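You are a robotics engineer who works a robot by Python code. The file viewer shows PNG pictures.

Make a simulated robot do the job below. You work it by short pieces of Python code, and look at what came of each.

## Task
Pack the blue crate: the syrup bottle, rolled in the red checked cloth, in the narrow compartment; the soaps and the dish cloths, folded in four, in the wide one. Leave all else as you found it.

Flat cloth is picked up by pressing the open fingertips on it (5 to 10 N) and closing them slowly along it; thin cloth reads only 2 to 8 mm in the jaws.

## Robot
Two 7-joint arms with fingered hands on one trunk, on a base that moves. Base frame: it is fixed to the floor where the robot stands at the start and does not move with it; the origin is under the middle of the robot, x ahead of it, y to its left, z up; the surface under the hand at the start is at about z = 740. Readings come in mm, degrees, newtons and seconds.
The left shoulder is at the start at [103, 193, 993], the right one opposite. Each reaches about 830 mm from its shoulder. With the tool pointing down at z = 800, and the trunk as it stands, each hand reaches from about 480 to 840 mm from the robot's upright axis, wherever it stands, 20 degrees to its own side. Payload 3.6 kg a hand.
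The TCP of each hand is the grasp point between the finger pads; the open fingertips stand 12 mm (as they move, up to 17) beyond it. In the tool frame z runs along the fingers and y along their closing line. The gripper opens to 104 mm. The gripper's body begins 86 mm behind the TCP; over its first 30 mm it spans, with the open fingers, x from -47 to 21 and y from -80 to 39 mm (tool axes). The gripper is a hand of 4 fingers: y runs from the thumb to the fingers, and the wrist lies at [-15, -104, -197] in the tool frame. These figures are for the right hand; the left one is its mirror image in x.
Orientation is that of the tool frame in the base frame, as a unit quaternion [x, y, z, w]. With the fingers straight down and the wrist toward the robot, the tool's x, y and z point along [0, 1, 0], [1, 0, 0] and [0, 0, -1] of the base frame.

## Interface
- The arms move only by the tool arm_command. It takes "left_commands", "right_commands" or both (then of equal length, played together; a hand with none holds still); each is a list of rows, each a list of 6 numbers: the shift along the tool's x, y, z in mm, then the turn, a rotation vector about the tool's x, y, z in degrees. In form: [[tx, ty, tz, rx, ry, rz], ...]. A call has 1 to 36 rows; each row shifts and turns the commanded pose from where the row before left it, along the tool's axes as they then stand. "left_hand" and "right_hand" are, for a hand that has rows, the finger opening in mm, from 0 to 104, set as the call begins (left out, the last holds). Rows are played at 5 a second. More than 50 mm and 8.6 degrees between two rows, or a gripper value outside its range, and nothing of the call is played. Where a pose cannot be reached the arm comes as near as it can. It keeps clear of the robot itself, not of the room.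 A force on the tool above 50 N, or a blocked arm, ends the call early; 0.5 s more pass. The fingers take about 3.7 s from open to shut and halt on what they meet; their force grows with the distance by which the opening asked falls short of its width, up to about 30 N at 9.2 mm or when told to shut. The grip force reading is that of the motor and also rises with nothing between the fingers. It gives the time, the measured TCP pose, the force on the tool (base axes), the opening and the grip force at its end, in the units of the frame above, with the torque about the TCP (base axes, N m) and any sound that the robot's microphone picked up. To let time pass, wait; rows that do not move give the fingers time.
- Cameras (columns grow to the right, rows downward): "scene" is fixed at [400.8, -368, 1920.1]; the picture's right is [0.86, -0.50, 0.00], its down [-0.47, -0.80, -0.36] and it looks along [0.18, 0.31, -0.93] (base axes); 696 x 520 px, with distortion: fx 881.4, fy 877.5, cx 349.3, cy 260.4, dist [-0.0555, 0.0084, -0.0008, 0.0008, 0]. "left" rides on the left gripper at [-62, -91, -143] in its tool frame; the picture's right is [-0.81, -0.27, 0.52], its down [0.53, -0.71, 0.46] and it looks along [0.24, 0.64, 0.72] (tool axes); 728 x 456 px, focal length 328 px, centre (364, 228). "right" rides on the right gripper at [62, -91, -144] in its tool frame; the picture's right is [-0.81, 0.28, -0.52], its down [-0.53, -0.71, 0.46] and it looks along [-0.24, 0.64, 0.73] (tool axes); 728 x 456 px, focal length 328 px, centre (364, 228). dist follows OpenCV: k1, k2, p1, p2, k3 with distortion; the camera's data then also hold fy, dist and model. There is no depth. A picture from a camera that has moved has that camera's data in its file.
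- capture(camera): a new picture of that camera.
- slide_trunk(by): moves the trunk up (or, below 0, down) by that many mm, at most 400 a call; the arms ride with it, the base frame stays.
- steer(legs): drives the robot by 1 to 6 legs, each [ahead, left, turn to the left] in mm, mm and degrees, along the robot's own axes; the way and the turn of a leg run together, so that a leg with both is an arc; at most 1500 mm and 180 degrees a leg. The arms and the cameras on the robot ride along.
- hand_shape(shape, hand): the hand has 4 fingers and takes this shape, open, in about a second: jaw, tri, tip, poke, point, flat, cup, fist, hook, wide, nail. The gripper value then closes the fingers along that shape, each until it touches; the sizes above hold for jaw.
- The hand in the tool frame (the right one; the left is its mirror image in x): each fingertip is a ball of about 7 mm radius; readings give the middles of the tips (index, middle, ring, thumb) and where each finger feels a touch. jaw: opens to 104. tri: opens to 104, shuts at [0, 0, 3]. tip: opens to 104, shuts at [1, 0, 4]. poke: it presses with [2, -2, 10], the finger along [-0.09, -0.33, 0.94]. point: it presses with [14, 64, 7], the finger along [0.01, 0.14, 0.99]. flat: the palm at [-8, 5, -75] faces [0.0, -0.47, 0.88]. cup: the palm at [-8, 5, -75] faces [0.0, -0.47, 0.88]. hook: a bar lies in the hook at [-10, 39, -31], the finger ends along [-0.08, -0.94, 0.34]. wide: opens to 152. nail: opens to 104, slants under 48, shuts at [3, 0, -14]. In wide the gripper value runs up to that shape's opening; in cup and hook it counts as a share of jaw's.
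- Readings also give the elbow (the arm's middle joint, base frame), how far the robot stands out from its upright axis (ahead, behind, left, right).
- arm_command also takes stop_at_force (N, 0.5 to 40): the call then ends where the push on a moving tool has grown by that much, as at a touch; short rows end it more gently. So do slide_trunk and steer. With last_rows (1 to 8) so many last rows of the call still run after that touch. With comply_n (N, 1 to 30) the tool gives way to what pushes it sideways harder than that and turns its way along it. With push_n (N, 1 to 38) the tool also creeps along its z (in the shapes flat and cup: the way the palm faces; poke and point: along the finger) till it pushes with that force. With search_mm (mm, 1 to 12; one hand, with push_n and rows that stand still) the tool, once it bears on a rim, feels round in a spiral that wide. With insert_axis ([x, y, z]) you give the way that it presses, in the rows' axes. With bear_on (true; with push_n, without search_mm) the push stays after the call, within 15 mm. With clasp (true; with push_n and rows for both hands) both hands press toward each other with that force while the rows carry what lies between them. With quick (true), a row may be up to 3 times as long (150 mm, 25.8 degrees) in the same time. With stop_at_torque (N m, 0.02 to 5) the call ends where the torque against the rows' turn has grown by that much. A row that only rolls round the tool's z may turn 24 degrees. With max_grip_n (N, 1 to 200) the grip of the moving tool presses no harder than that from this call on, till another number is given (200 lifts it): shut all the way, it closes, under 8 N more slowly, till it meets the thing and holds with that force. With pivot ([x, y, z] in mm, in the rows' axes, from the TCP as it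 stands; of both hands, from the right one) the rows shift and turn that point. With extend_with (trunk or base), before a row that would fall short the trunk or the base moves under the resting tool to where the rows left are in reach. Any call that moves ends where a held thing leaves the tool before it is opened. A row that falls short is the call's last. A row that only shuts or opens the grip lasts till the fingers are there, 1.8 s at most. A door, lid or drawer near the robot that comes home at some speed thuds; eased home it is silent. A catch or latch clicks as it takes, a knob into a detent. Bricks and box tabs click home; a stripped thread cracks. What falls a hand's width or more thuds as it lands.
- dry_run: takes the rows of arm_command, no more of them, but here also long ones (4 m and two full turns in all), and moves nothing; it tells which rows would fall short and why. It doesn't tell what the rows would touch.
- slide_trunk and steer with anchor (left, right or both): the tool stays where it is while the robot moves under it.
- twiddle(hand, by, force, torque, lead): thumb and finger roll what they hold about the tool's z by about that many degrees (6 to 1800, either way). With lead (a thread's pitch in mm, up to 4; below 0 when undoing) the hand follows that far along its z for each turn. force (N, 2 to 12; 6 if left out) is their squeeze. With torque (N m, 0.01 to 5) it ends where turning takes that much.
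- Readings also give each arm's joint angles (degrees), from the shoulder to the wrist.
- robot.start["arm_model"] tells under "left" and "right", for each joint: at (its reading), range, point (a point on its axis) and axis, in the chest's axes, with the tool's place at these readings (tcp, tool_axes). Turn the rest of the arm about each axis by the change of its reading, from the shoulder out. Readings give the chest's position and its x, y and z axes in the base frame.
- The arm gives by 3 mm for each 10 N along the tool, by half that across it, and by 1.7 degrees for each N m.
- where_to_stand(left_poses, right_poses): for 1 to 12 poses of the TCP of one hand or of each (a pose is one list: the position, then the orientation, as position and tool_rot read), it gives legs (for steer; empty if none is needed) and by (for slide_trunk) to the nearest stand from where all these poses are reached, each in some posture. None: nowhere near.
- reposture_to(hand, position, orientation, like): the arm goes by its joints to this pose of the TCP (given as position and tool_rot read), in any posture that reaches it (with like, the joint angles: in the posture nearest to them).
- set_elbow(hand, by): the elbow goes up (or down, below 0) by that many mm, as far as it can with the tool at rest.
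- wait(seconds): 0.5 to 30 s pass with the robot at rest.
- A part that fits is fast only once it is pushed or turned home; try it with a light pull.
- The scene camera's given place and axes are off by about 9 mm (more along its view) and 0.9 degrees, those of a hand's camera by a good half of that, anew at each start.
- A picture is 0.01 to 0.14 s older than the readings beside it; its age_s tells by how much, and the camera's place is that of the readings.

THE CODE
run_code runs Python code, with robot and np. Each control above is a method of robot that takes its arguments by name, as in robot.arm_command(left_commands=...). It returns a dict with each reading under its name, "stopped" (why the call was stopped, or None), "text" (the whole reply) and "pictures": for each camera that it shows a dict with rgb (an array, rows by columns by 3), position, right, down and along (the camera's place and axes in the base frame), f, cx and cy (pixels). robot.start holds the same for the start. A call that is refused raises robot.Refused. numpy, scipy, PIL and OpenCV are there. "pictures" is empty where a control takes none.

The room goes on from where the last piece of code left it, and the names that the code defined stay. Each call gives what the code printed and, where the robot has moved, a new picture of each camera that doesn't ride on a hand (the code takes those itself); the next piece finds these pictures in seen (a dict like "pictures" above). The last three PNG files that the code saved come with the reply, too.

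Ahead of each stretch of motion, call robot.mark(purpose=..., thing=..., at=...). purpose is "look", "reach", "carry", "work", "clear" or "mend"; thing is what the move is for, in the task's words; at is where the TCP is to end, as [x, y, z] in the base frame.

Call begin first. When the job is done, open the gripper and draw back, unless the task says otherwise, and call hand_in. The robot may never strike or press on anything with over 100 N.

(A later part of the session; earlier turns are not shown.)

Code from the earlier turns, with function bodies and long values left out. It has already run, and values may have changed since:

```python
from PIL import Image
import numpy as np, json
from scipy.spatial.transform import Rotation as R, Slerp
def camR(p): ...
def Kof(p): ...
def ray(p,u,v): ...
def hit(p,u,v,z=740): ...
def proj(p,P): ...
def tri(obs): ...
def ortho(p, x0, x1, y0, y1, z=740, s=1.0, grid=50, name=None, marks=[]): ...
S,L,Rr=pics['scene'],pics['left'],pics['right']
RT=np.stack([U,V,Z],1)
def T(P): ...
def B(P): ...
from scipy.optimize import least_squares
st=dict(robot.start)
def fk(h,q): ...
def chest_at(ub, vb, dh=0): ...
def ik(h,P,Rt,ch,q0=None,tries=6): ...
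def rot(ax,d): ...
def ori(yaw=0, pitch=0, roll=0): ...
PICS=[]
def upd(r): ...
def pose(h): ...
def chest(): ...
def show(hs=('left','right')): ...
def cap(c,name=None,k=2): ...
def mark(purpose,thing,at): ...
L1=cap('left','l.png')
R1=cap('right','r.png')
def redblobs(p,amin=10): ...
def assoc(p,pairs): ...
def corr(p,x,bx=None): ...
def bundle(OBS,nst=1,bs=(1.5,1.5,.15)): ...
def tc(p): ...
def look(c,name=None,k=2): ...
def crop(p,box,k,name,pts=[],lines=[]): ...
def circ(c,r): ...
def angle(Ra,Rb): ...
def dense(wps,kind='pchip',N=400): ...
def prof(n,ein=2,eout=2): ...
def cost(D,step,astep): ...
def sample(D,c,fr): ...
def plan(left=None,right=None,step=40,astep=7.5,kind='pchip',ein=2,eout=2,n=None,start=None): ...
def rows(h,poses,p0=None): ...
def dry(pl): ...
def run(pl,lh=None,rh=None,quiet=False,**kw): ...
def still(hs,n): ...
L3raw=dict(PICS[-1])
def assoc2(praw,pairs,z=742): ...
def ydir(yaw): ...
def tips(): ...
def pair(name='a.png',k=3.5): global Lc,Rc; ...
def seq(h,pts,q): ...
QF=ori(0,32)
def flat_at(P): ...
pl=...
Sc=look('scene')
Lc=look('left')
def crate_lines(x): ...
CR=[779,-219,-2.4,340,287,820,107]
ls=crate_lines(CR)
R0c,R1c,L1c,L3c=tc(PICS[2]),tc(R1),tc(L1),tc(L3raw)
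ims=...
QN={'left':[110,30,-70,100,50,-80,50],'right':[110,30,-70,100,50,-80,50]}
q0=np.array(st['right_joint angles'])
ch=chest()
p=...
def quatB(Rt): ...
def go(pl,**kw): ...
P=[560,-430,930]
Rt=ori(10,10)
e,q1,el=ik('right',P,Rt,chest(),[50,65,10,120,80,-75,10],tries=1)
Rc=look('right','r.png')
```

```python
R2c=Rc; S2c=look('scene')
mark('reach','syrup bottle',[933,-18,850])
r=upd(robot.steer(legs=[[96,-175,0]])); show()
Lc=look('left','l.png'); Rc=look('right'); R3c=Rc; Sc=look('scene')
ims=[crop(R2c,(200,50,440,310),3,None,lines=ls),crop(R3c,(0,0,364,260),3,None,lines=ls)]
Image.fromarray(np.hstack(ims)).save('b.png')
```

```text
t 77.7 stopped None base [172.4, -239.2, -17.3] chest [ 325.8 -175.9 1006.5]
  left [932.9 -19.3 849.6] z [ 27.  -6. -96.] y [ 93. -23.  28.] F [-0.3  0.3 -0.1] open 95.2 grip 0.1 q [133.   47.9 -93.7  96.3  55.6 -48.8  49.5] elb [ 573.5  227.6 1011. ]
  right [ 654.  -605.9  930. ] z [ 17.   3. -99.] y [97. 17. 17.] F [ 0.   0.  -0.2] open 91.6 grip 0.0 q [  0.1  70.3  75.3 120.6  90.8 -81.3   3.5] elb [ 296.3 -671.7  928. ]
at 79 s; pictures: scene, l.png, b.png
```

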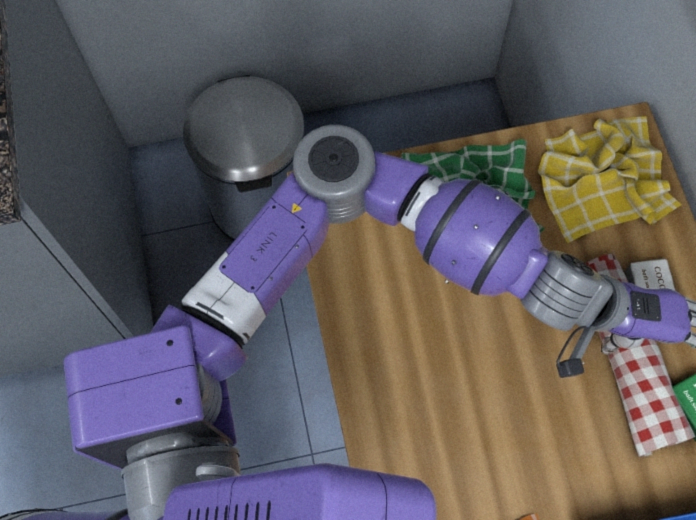

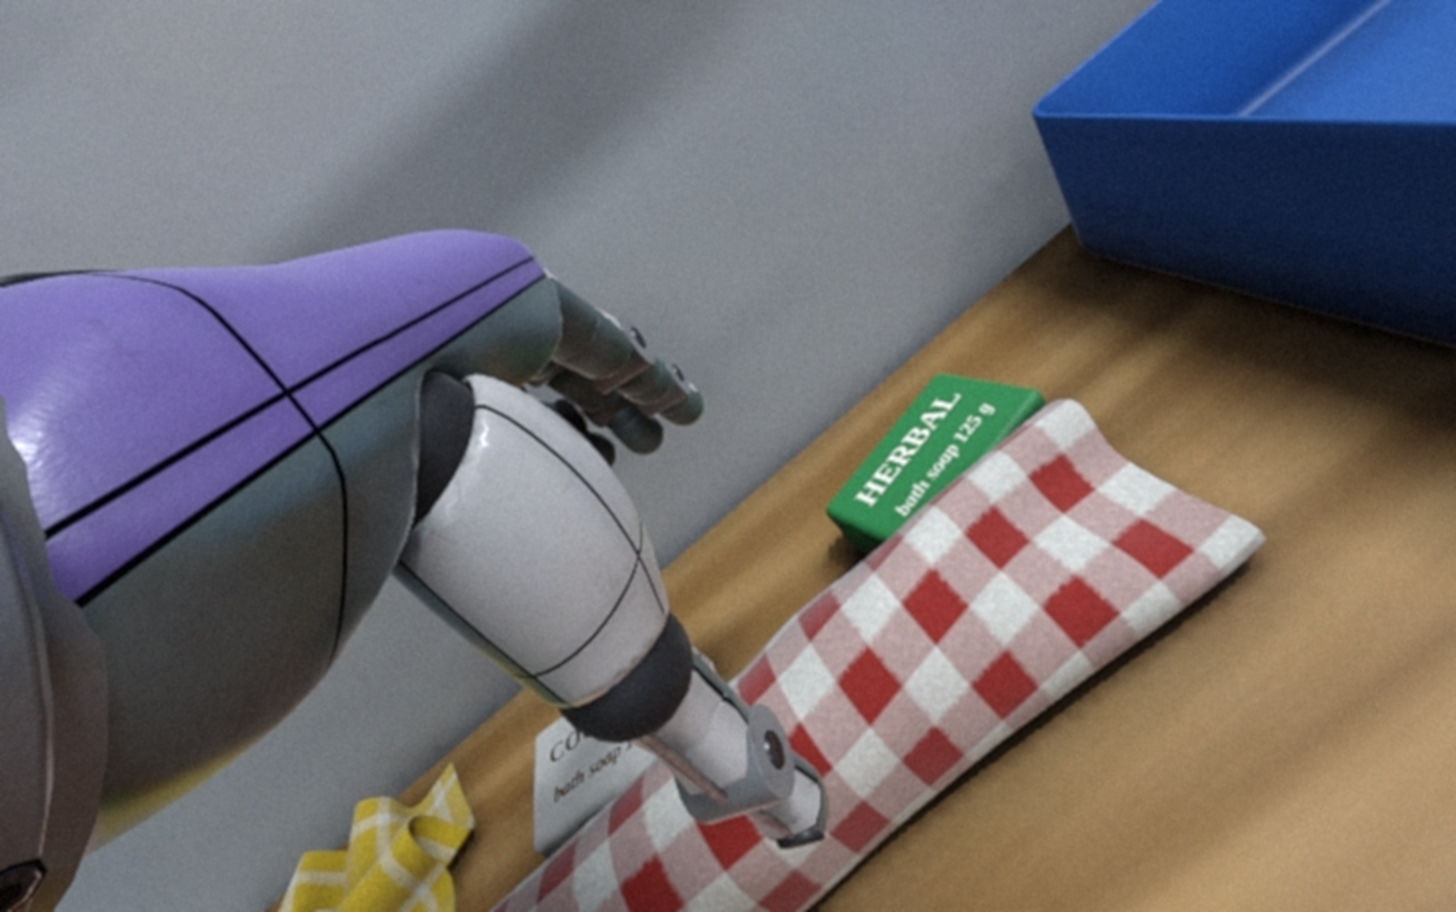

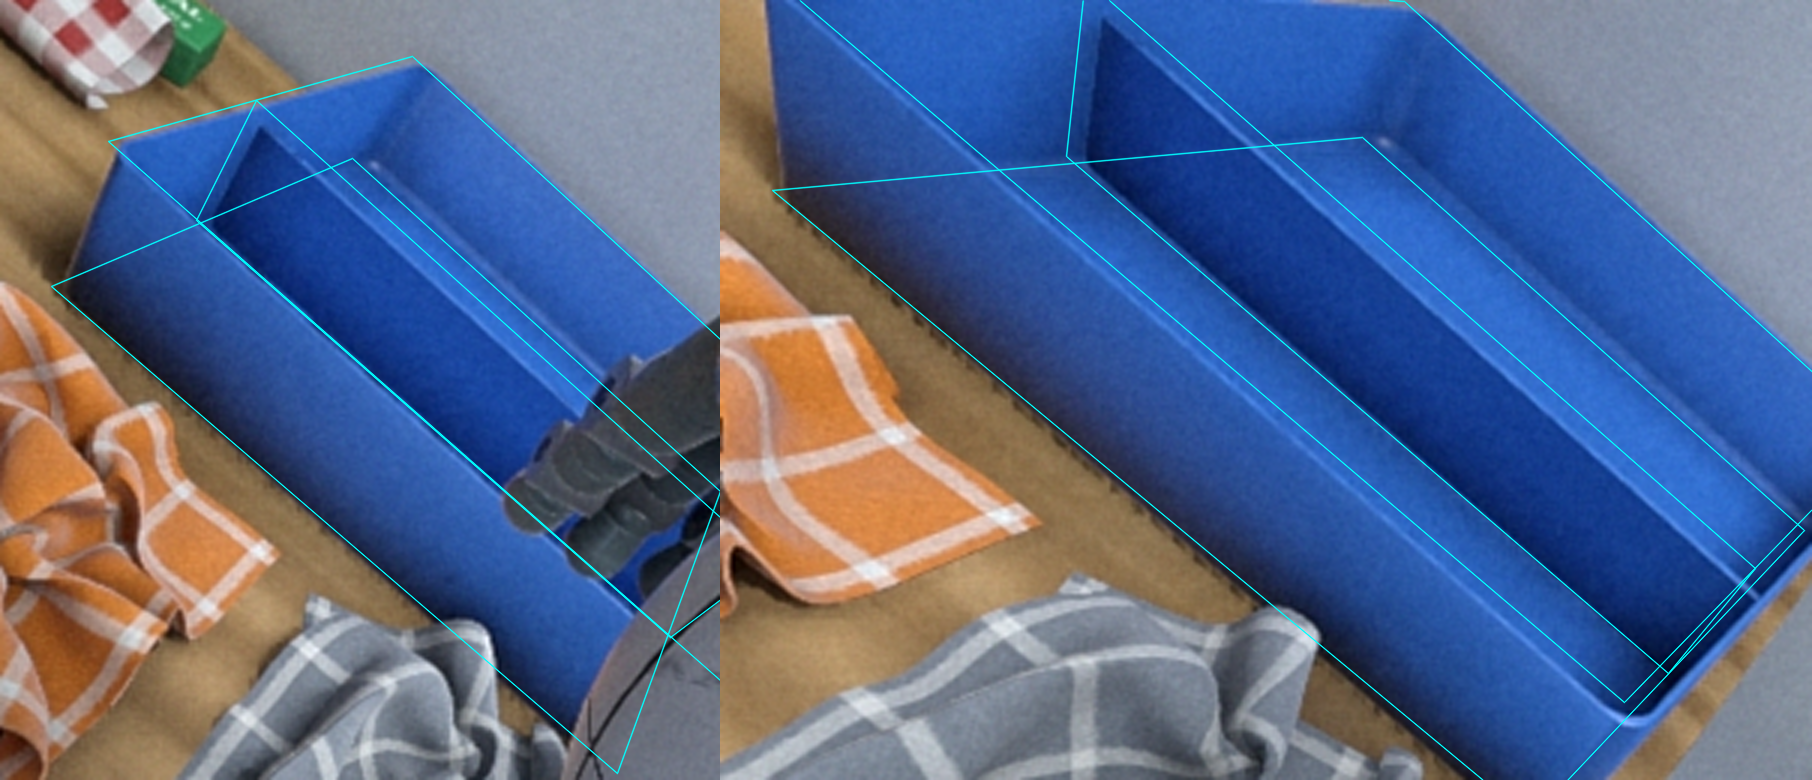

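```python
def px(o,k,pts,dx=0): return [((x-dx+.5)/k-.5+o[0],(y+.5)/k-.5+o[1]) for x,y in pts]
EO=[(R2c,'nr',px((200,50),3,[(125,158),(630,612)])),(R2c,'lr',px((200,50),3,[(135,146),(410,68)])),(R2c,'fr',px((200,50),3,[(432,72),(715,333)])),(R2c,'dt',px((200,50),3,[(263,126),(580,418)])),
(R3c,'nr',px((0,0),3,[(1240,385),(1600,708)],720)),(R3c,'dt',px((0,0),3,[(1104,16),(1758,597)],720)),(R3c,'db',px((0,0),3,[(1087,162),(1640,655)],720)),(R3c,'rr',px((0,0),3,[(1660,712),(1810,537)],720)),(R3c,'fr',px((0,0),3,[(1430,15),(1810,360)],720)),(R3c,'nb',px((0,0),3,[(790,202),(1300,628)],720)),
(R1c,'nr',px((230,80),3,[(95,355),(490,622)])),(R1c,'dt',px((230,80),3,[(203,207),(480,405)])),(R1c,'lr',px((230,80),3,[(92,330),(330,48)])),(R1c,'fr',px((230,80),3,[(355,43),(600,232)])),(R1c,'db',px((230,80),3,[(158,283),(520,532)])),
(Lc,'lr',px((0,0),2,[(1060,116),(1450,124)])),(Lc,'fr',px((0,0),2,[(1045,100),(1155,3)])),(L3c,'rr',px((390,240),6,[(1790,100),(2110,620)],1320))]
def edges(x):
    u0,v0,yaw,Lv,Wu,H,d,Hd,zf=x; Rz=rot([0,0,1],yaw)
    f=lambda a,b,z:np.array([u0,v0,0])+Rz@np.array([a,-b,0])+[0,0,z]
    return dict(nr=(f(0,0,H),f(0,Lv,H)),lr=(f(0,0,H),f(Wu,0,H)),fr=(f(Wu,0,H),f(Wu,Lv,H)),rr=(f(0,Lv,H),f(Wu,Lv,H)),dt=(f(d,0,Hd),f(d,Lv,Hd)),db=(f(d,0,zf),f(d,Lv,zf)),nb=(f(0,0,741),f(0,Lv,741)))
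def res(x):
    E=edges(x);o=[]
    for p,k,pts in EO:
        n=np.cross(E[k][0]-p['position'],E[k][1]-p['position']);n/=np.linalg.norm(n)
        o+=[n@ray(p,*uv)*328 for uv in pts]
    return np.r_[o,(x[8]-744)/2]
s=least_squares(res,[779,-219,-2.4,345,287,820,107,812,744]); CRX=s.x; print(CRX,np.sqrt(np.mean(s.fun**2))); 
for k,v in edges(CRX).items(): print(k,*v)
ls=[np.array(v) for v in edges(CRX).values()]
Sc=look('scene'); ortho(S2c,830,1060,-200,200,z=770,s=2.5,name='a.png')
```

```text
[ 778.3 -223.2   -2.9  345.   299.   817.3  114.8  807.7  742.1] 1.0652743762184131
nr [ 778.3 -223.2  817.3] [ 760.6 -567.8  817.3]
lr [ 778.3 -223.2  817.3] [1076.9 -238.6  817.3]
fr [1076.9 -238.6  817.3] [1059.2 -583.1  817.3]
rr [ 760.6 -567.8  817.3] [1059.2 -583.1  817.3]
dt [ 892.9 -229.1  807.7] [ 875.3 -573.7  807.7]
db [ 892.9 -229.1  742.1] [ 875.3 -573.7  742.1]
nb [ 778.3 -223.2  741. ] [ 760.6 -567.8  741. ]
at 81 s; pictures: a.png
```

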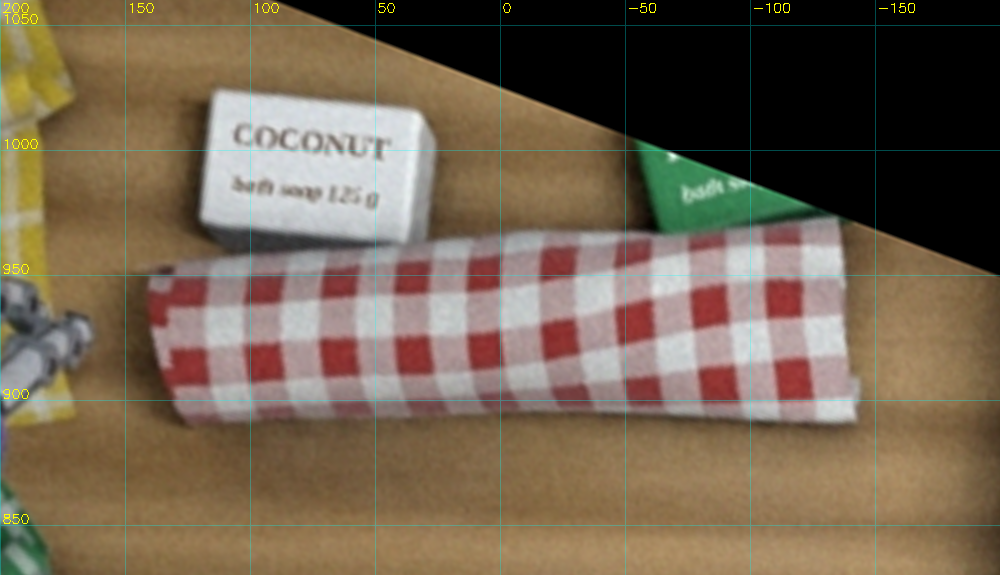

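```python
sp=[p for p in PICS if p['cam']=='scene']
print([p['t'] for p in sp])
p=tc([x for x in sp if abs(x['t']-8.8)<0.05][0])
ortho(p,535.7,735.7,205,395,z=838,s=5,grid=10,name='a.png',marks=[[635.7,235.1]])
```

```text
[0.0, 2.6, 8.8, 45.0, 57.8, 60.3, 65.4, 69.0, 73.0, 77.7, 77.7]
at 81 s; pictures: a.png
```

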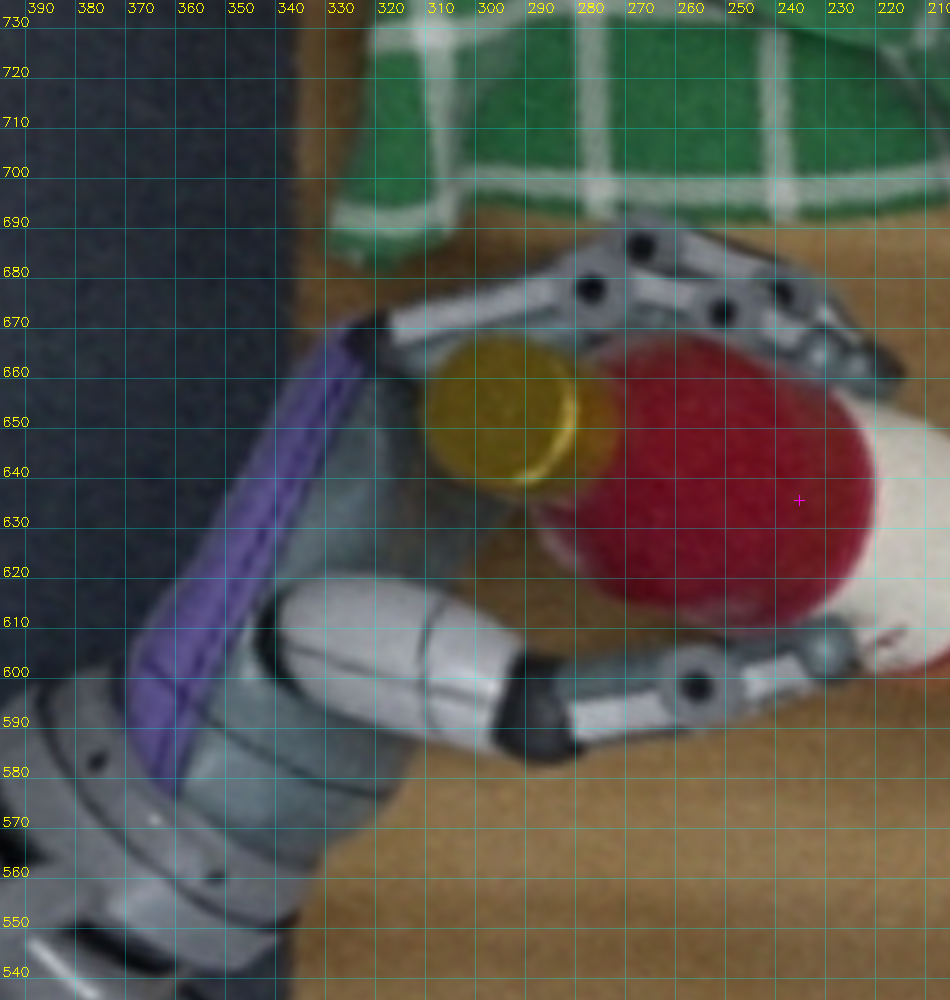

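```python
QG=ori(3,11)
mark('reach','syrup bottle',[928,15,768])
pl=plan(left=[([924,10,822],ori(0,12)),([926,15,792],QG),([928,15,768],QG)],step=25,ein=2,eout=3)
r=go(pl,lh=84)
Lc=look('left','l.png')
r=run(still(['left'],1),lh=30);tips()
Lc=look('left','l2.png')
```

```text
>> left joints allow a turn about the tool's z of: [110.0, -120.0]
t 82.8 stopped None base [172.5, -239.5, -17.3] chest [ 326.  -176.1 1005.7]
  left [928.   14.8 767.7] z [ 19.   1. -98.] y [98.  5. 19.] F [-0.2  0.1  0.3] open 84.7 grip 0.0 q [126.3  46.2 -96.6  95.3  43.4 -57.3  68.9] elb [579.7 221.1 982. ]
>> left_mean force: [0.46, 0.62, 4.18] | left_touch: [-, -, [24.1, 27.5, 8.5], [0.6, -32.0, 3.9]] | right_mean force: [0.09, -0.02, -0.19] | left joints allow a turn about the tool's z of: [110.0, -120.0]
t 84.5 stopped None base [172.5, -239.5, -17.3] chest [ 325.6 -176.1 1005.8]
  left [928.4  15.5 771.3] z [ 20.   2. -98.] y [98.  5. 20.] F [-0.3  1.   5.6] open 43.3 grip 30.0 q [126.5  46.3 -96.5  95.6  43.  -57.5  69. ] elb [579.7 221.1 983. ]
[[-5.7, 28.9, 4.1], [10.8, 27.9, 3.8], [27.2, 27.2, -0.4], [-1.7, -40.1, 3.6]] [[6.1, 53.1, 4.3], [-11.3, 53.3, 4.5], [-28.4, 52.7, 0.0], [-0.8, -54.1, 2.8]]
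at 85 s; pictures: scene, l.png, l2.png
```

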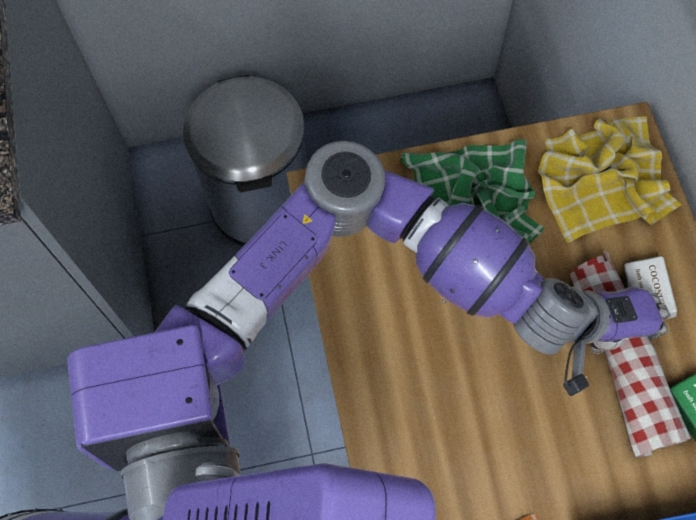

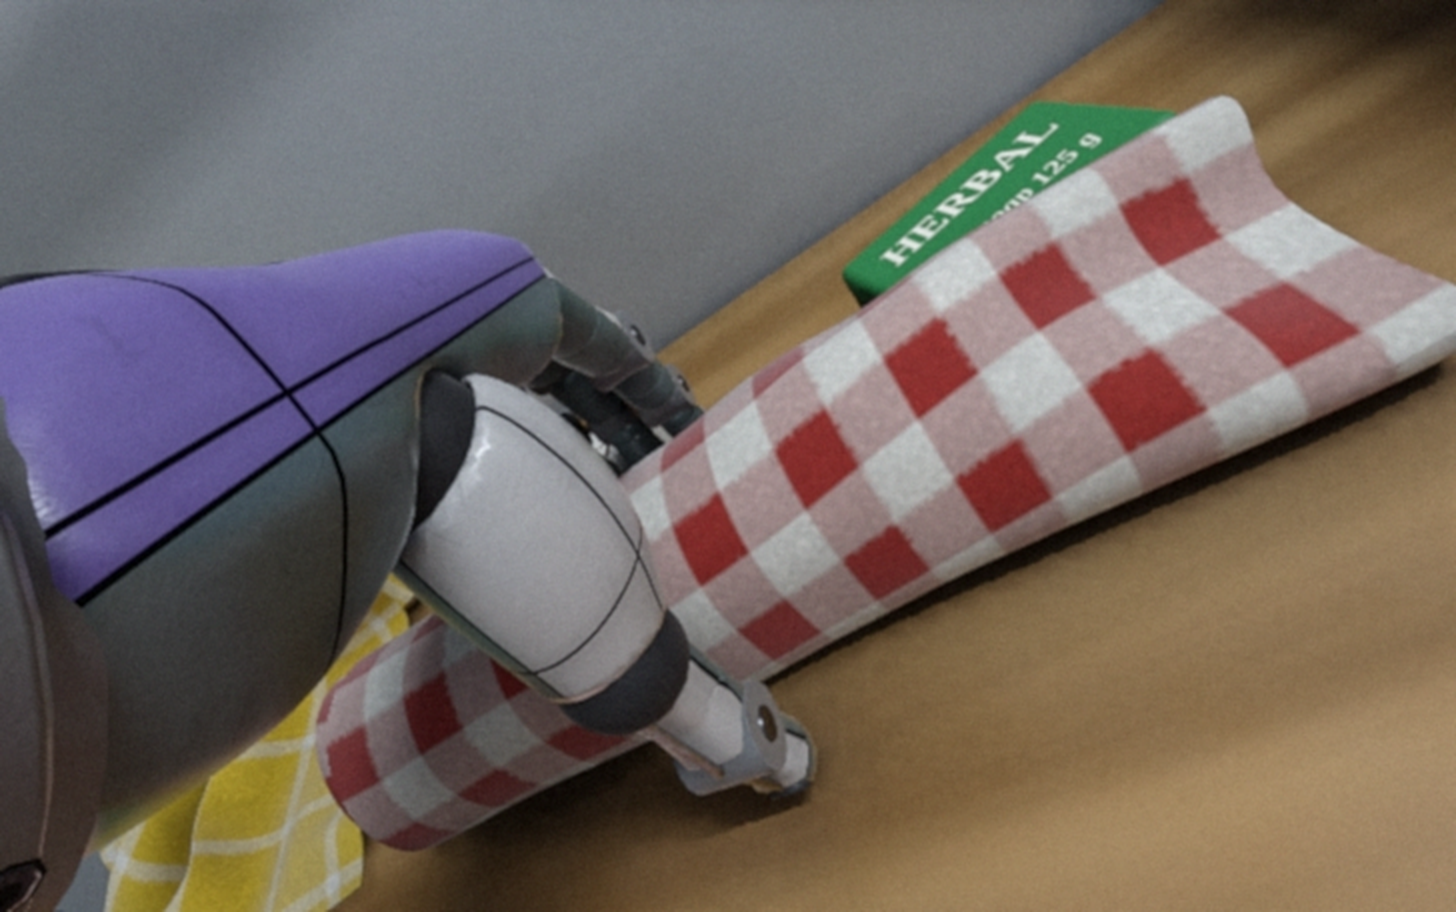

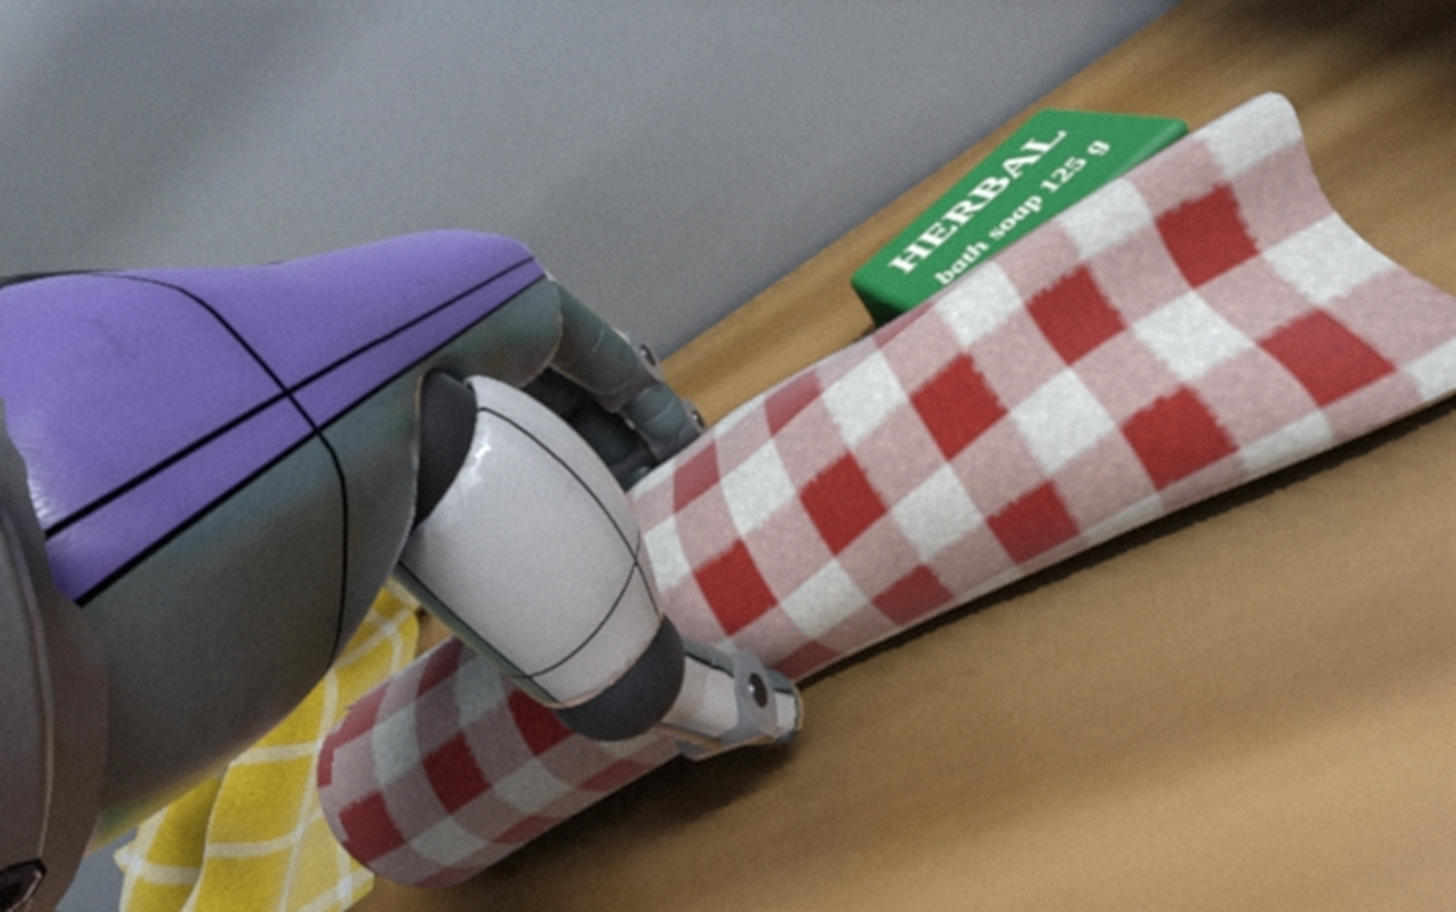

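```python
p,q=pose('left')
mark('carry','syrup bottle',[828,-385,785])
pl=plan(left=[(p+[-3,0,12],q),(p+[-10,-5,45],q)],step=12,ein=2,eout=0)
r=go(pl);tips();print(T(st['left_ft_torque'])*100)
Lc=look('left','l.png')
```

```text
>> left_touch: [-, -, -, [-1.6, -31.9, 3.8]] | left joints allow a turn about the tool's z of: [110.0, -120.0]
t 86.0 stopped None base [172.5, -239.5, -17.3] chest [ 326.5 -175.8 1005.7]
  left [918.3  10.3 813.4] z [ 19.   1. -98.] y [98.  5. 19.] F [-0.2  0.4 -5.7] open 36.5 grip 23.9 q [130.2  47.5 -93.7  98.9  48.  -62.5  66.4] elb [576.  226.3 999. ]
[[-5.9, 28.4, 4.1], [10.3, 26.9, 5.1], [27.9, 23.9, 0.7], [-1.7, -39.8, 3.4]] [[6.1, 53.1, 4.3], [-11.3, 53.3, 4.5], [-28.4, 52.7, 0.0], [-0.8, -54.1, 2.8]]
[-9.9 -5.1 -5. ]
at 86 s; pictures: scene, l.png
```

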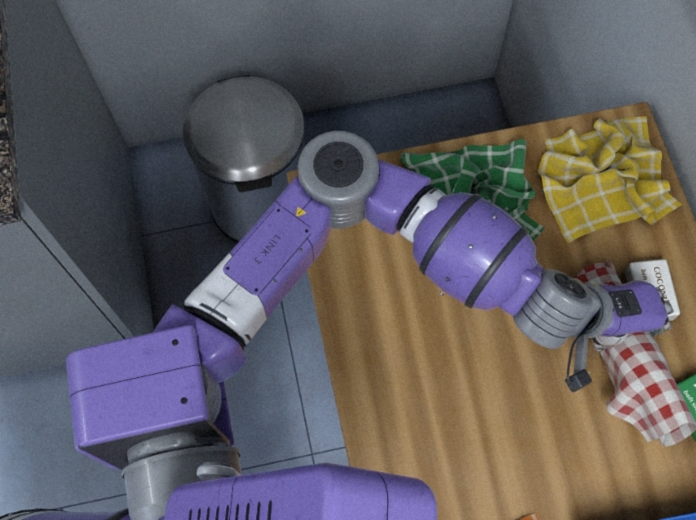

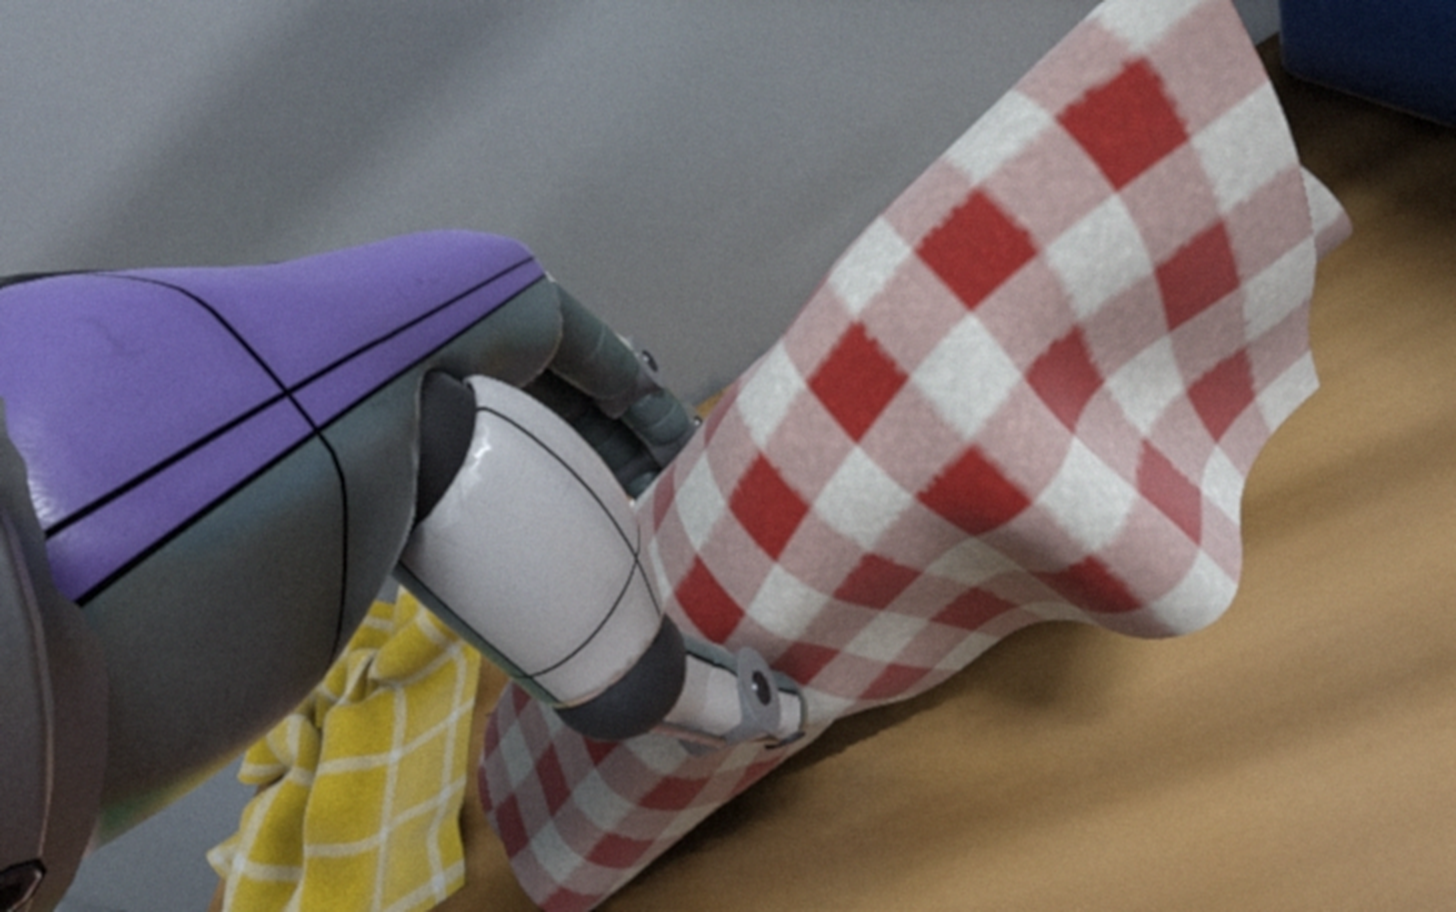

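```python
r=run(still(['left'],3),lh=22);tips();print(T(st['left_ft_torque'])*100)
Lc=look('left','l.png');Sc=look('scene');Rc=look('right')
crop(Sc,(540,240,696,470),4,'a.png')
```

```text
>> left_mean force: [0.01, 0.47, -5.26] | left_touch: [-, -, -, [-2.9, -33.8, 4.4]] | right_mean force: [0.03, -0.08, -0.09] | left joints allow a turn about the tool's z of: [120.0, -120.0]
t 88.6 stopped None base [172.5, -239.5, -17.3] chest [ 326.4 -176.  1005.7]
  left [917.7   9.9 813.4] z [ 19.   1. -98.] y [98.  5. 19.] F [-0.1  0.5 -5.2] open 32.9 grip 29.5 q [130.2  47.5 -93.7  99.1  47.9 -62.7  66.5] elb [576.  226.3 999. ]
[[-4.0, 26.3, 5.2], [12.2, 24.7, 6.0], [27.9, 19.9, 0.0], [-2.9, -40.6, 3.9]] [[6.1, 53.1, 4.3], [-11.3, 53.3, 4.5], [-28.4, 52.7, 0.0], [-0.8, -54.1, 2.8]]
[-4.  -7.5 -7. ]
at 89 s; pictures: scene, l.png, a.png
```

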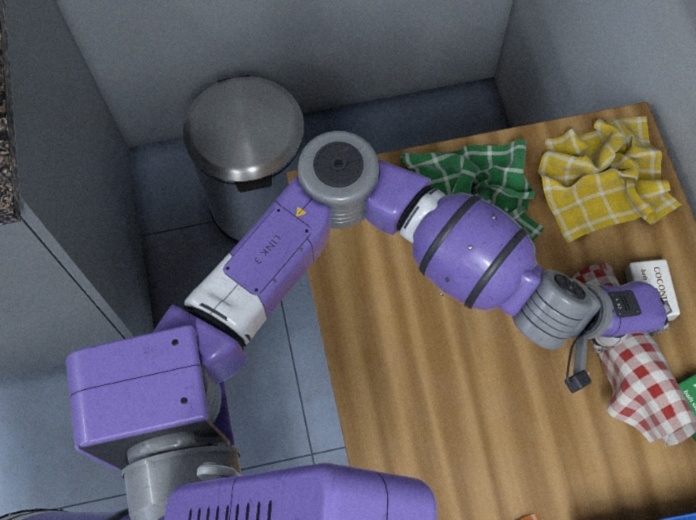

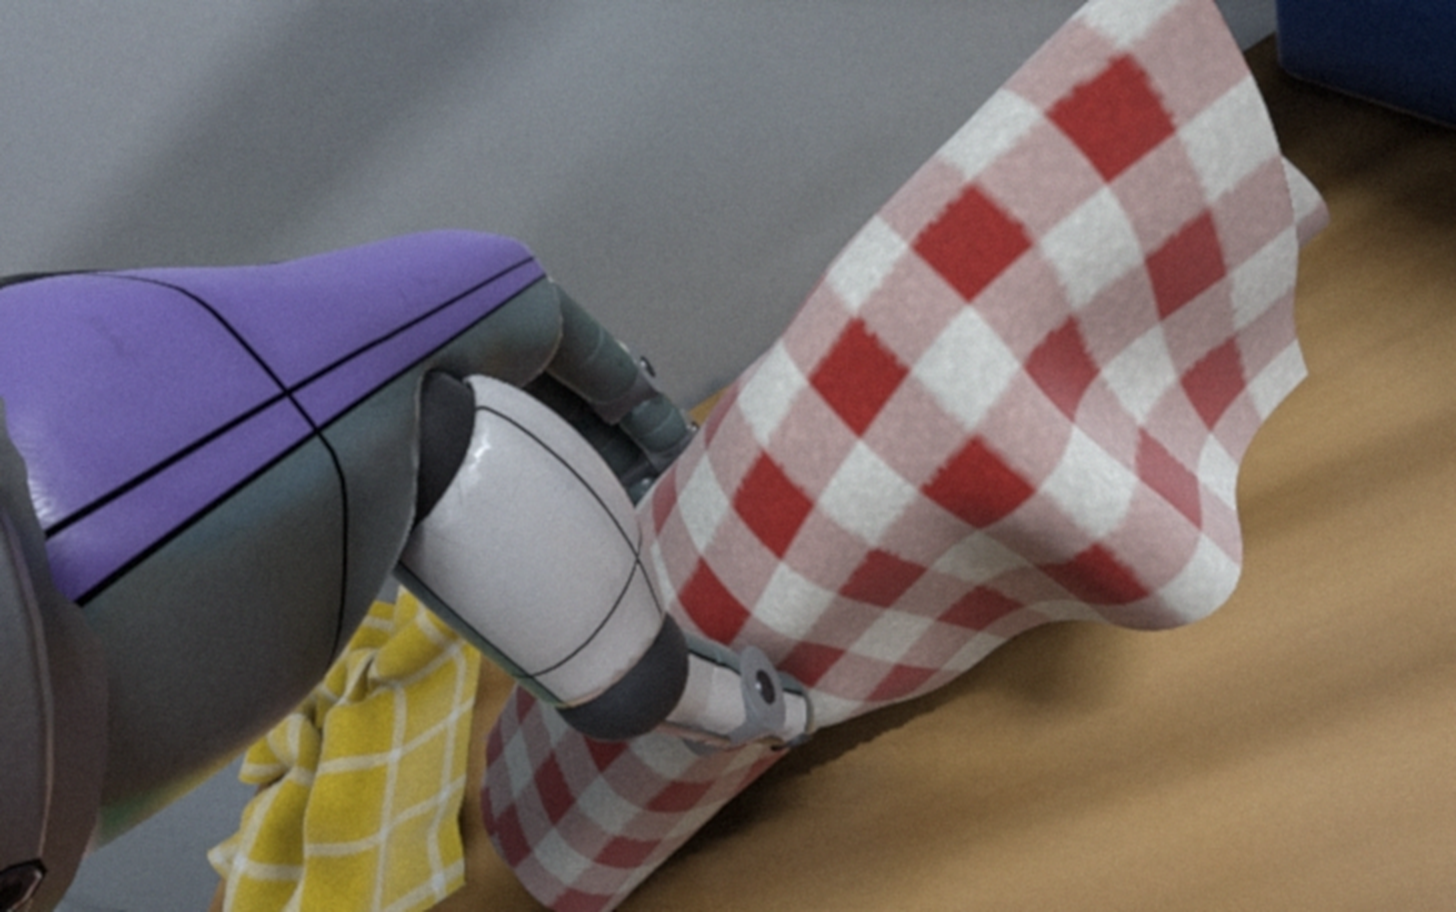

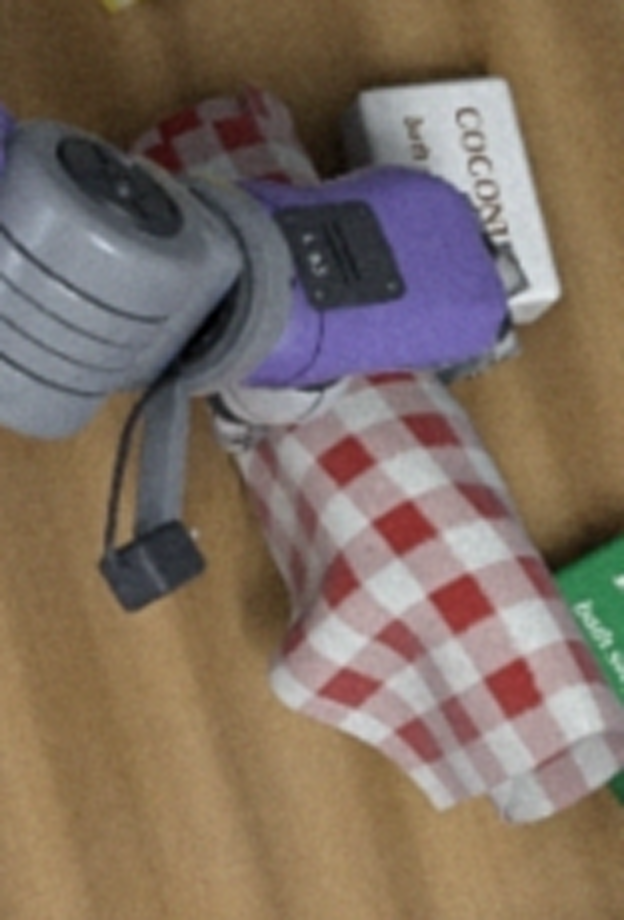

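```python
p,q=pose('left')
mark('mend','syrup bottle',[896,14,773])
pl=plan(left=[([908,11,795],ori(3,0)),([896,14,773],ori(3,-14))],step=8,astep=4,ein=1,eout=2)
r=go(pl);tips()
r=run(still(['left'],1),lh=80)
Lc=look('left','l.png');Sc=look('scene')
ortho(Sc,830,1060,-200,200,z=770,s=2.5,name='a.png')
```

```text
>> left_touch: [-, -, -, [-2.9, -34.7, 5.3]] | left joints allow a turn about the tool's z of: [80.0, -90.0]
t 91.0 stopped None base [172.5, -239.5, -17.3] chest [ 325.6 -176.1 1007.3]
  left [896.8  13.1 775.3] z [-24.  -1. -97.] y [ 97.   5. -24.] F [ 2.  -1.4  2.7] open 30.0 grip 25.8 q [130.6  38.9 -94.5  78.9  76.  -71.1  46.5] elb [ 604.2  188.9 1004. ]
[[-4.6, 25.2, 5.5], [11.9, 24.0, 4.7], [28.3, 19.6, 0.4], [-4.2, -41.9, 4.4]] [[6.1, 53.1, 4.3], [-11.3, 53.3, 4.5], [-28.4, 52.7, 0.0], [-0.8, -54.1, 2.8]]
>> left_mean force: [0.08, -0.51, -0.32] | right_mean force: [0.14, -0.07, -0.04] | left joints allow a turn about the tool's z of: [70.0, -80.0]
t 93.1 stopped None base [172.5, -239.5, -17.3] chest [ 325.7 -176.  1007.2]
  left [896.9  13.3 776.2] z [-24.  -2. -97.] y [ 97.   5. -24.] F [ 0.3 -0.4  0.3] open 79.4 grip 0.0 q [130.6  39.  -94.3  78.8  76.2 -71.1  46.4] elb [ 604.2  188.9 1004. ]
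at 93 s; pictures: scene, l.png, a.png
```

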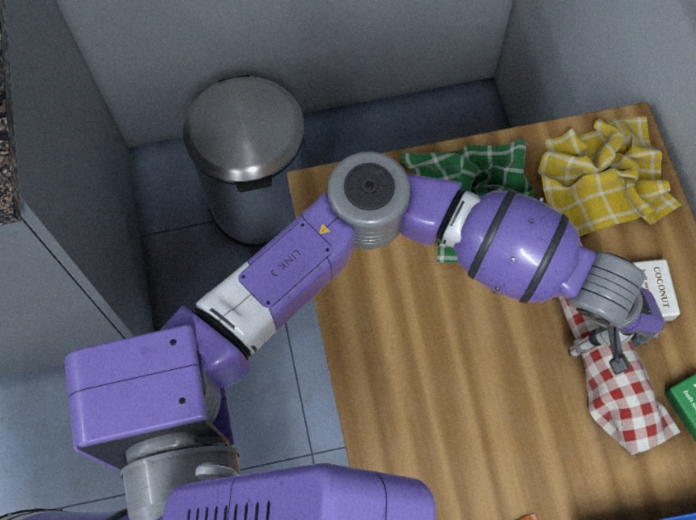

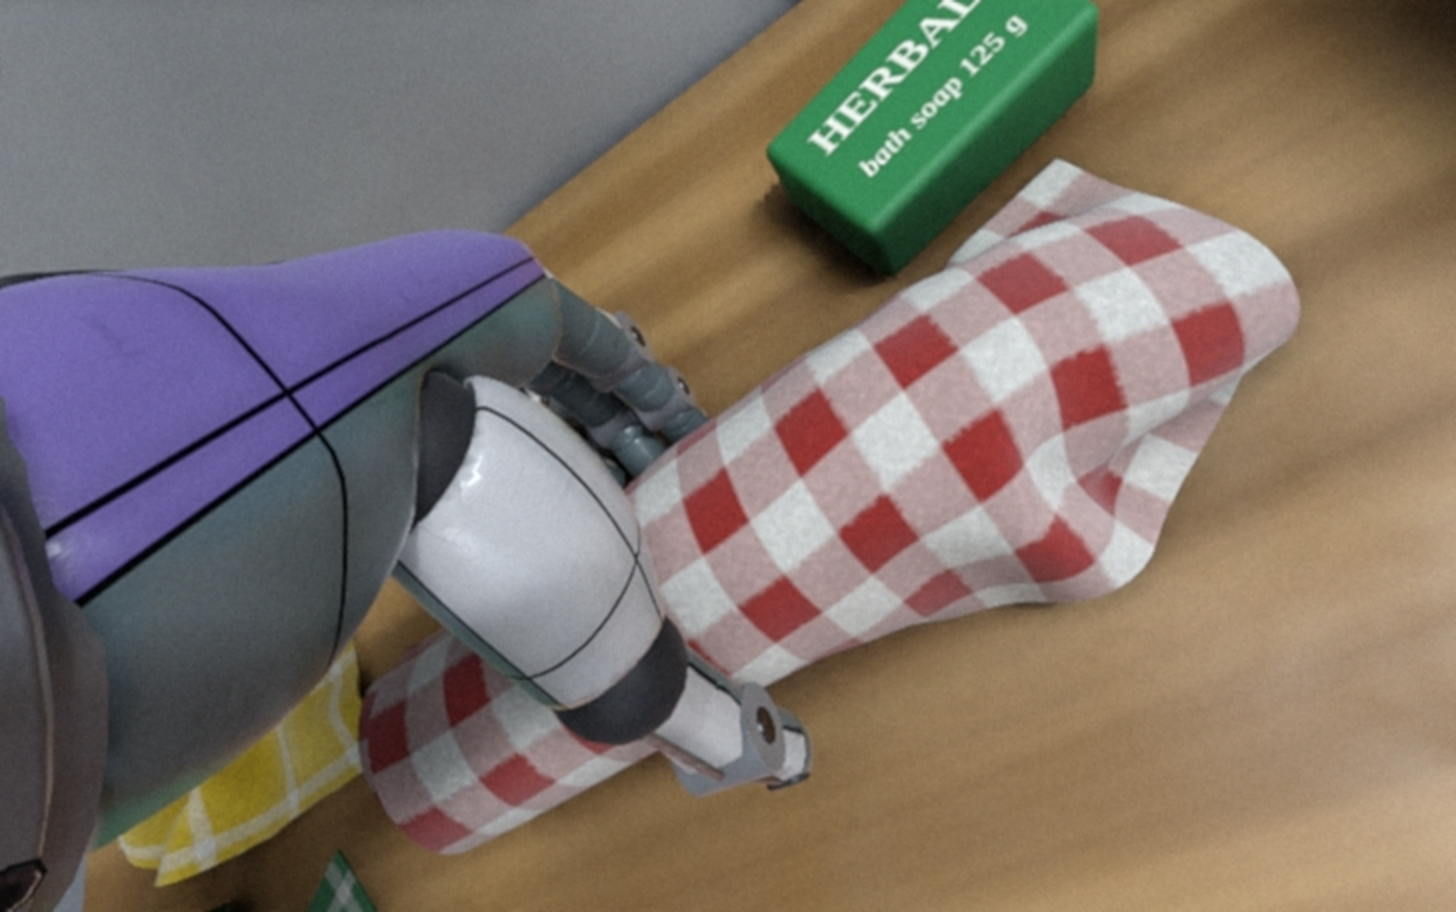

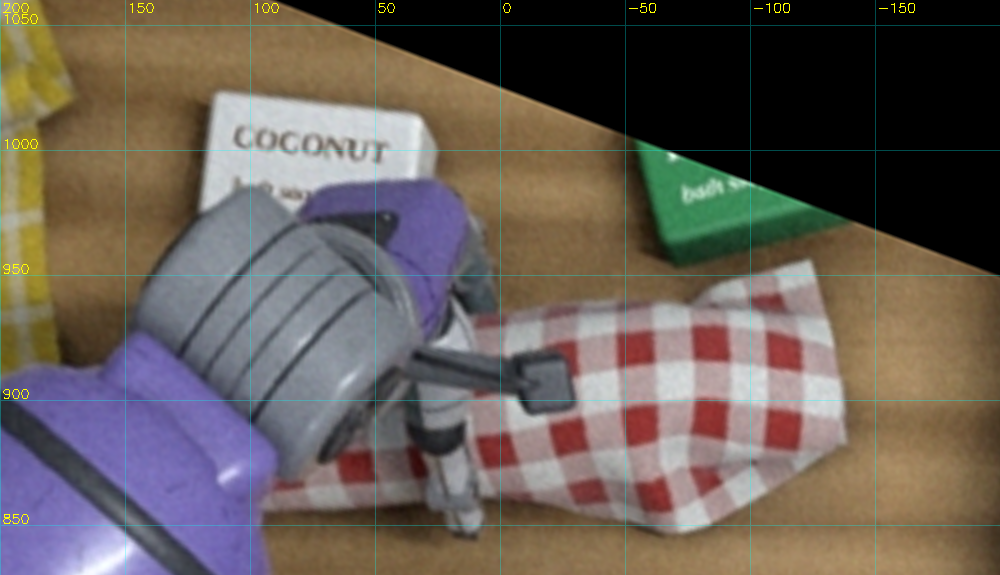

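```python
QG=ori(4,0)
mark('mend','syrup bottle',[893,34,761])
pl=plan(left=[([894,26,773],ori(4,-5)),([893,34,761],QG)],step=9,astep=4,ein=1,eout=1)
r=go(pl)
r=run(still(['left'],1),lh=20);tips()
p,q=pose('left')
mark('carry','syrup bottle',[828,-365,785])
pl=plan(left=[(p+[-2,0,12],q),(p+[-6,-4,40],q)],step=12,ein=2,eout=0)
r=go(pl);tips();print(T(st['left_ft_torque'])*100)
Lc=look('left','l.png')
```

```text
>> left joints allow a turn about the tool's z of: [100.0, -120.0]
t 94.4 stopped None base [172.5, -239.5, -17.3] chest [ 325.6 -175.9 1007.2]
  left [891.5  35.  758.1] z [   0.    1. -100.] y [100.   7.   0.] F [-0.2 -0.1  0.1] open 78.8 grip 0.0 q [127.5  48.8 -96.2  95.7  56.6 -62.5  61. ] elb [570.4 230.9 989. ]
>> left_mean force: [-0.14, 0.01, 0.25] | left_touch: [-, -, -, [-1.8, -28.8, -3.0]] | right_mean force: [0.14, -0.08, -0.05] | left joints allow a turn about the tool's z of: [100.0, -120.0]
t 96.6 stopped None base [172.5, -239.5, -17.3] chest [ 325.9 -175.9 1007.2]
  left [891.7  34.8 757.1] z [  -0.    1. -100.] y [100.   7.  -0.] F [-0.4  0.1  0.2] open 40.5 grip 30.5 q [127.5  48.7 -96.2  95.6  56.5 -62.4  61. ] elb [570.4 230.9 989. ]
[[-4.1, 29.2, 4.8], [12.6, 26.4, 4.8], [28.1, 26.2, 0.2], [-4.1, -34.2, 3.1]] [[6.1, 53.1, 4.3], [-11.3, 53.3, 4.5], [-28.4, 52.7, 0.0], [-0.8, -54.1, 2.8]]
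>> left_touch: [-, -, -, [-2.8, -29.0, -4.1]] | left joints allow a turn about the tool's z of: [110.0, -120.0]
t 98.2 stopped None base [172.5, -239.5, -17.3] chest [ 326.5 -175.8 1006.2]
  left [886.3  31.1 798.1] z [  -0.    1. -100.] y [100.   7.  -0.] F [ 0.2 -0.  -6.2] open 40.5 grip 30.3 q [132.4  49.3 -95.4  97.8  60.7 -66.7  59.8] elb [ 568.6  233.4 1008. ]
[[-4.1, 29.2, 4.8], [12.6, 26.4, 4.8], [28.1, 26.2, 0.2], [-4.1, -34.2, 3.1]] [[6.1, 53.1, 4.3], [-11.3, 53.3, 4.5], [-28.4, 52.7, 0.0], [-0.8, -54.1, 2.8]]
[ 9.5 -0.2  0. ]
at 98 s; pictures: scene, l.png
```

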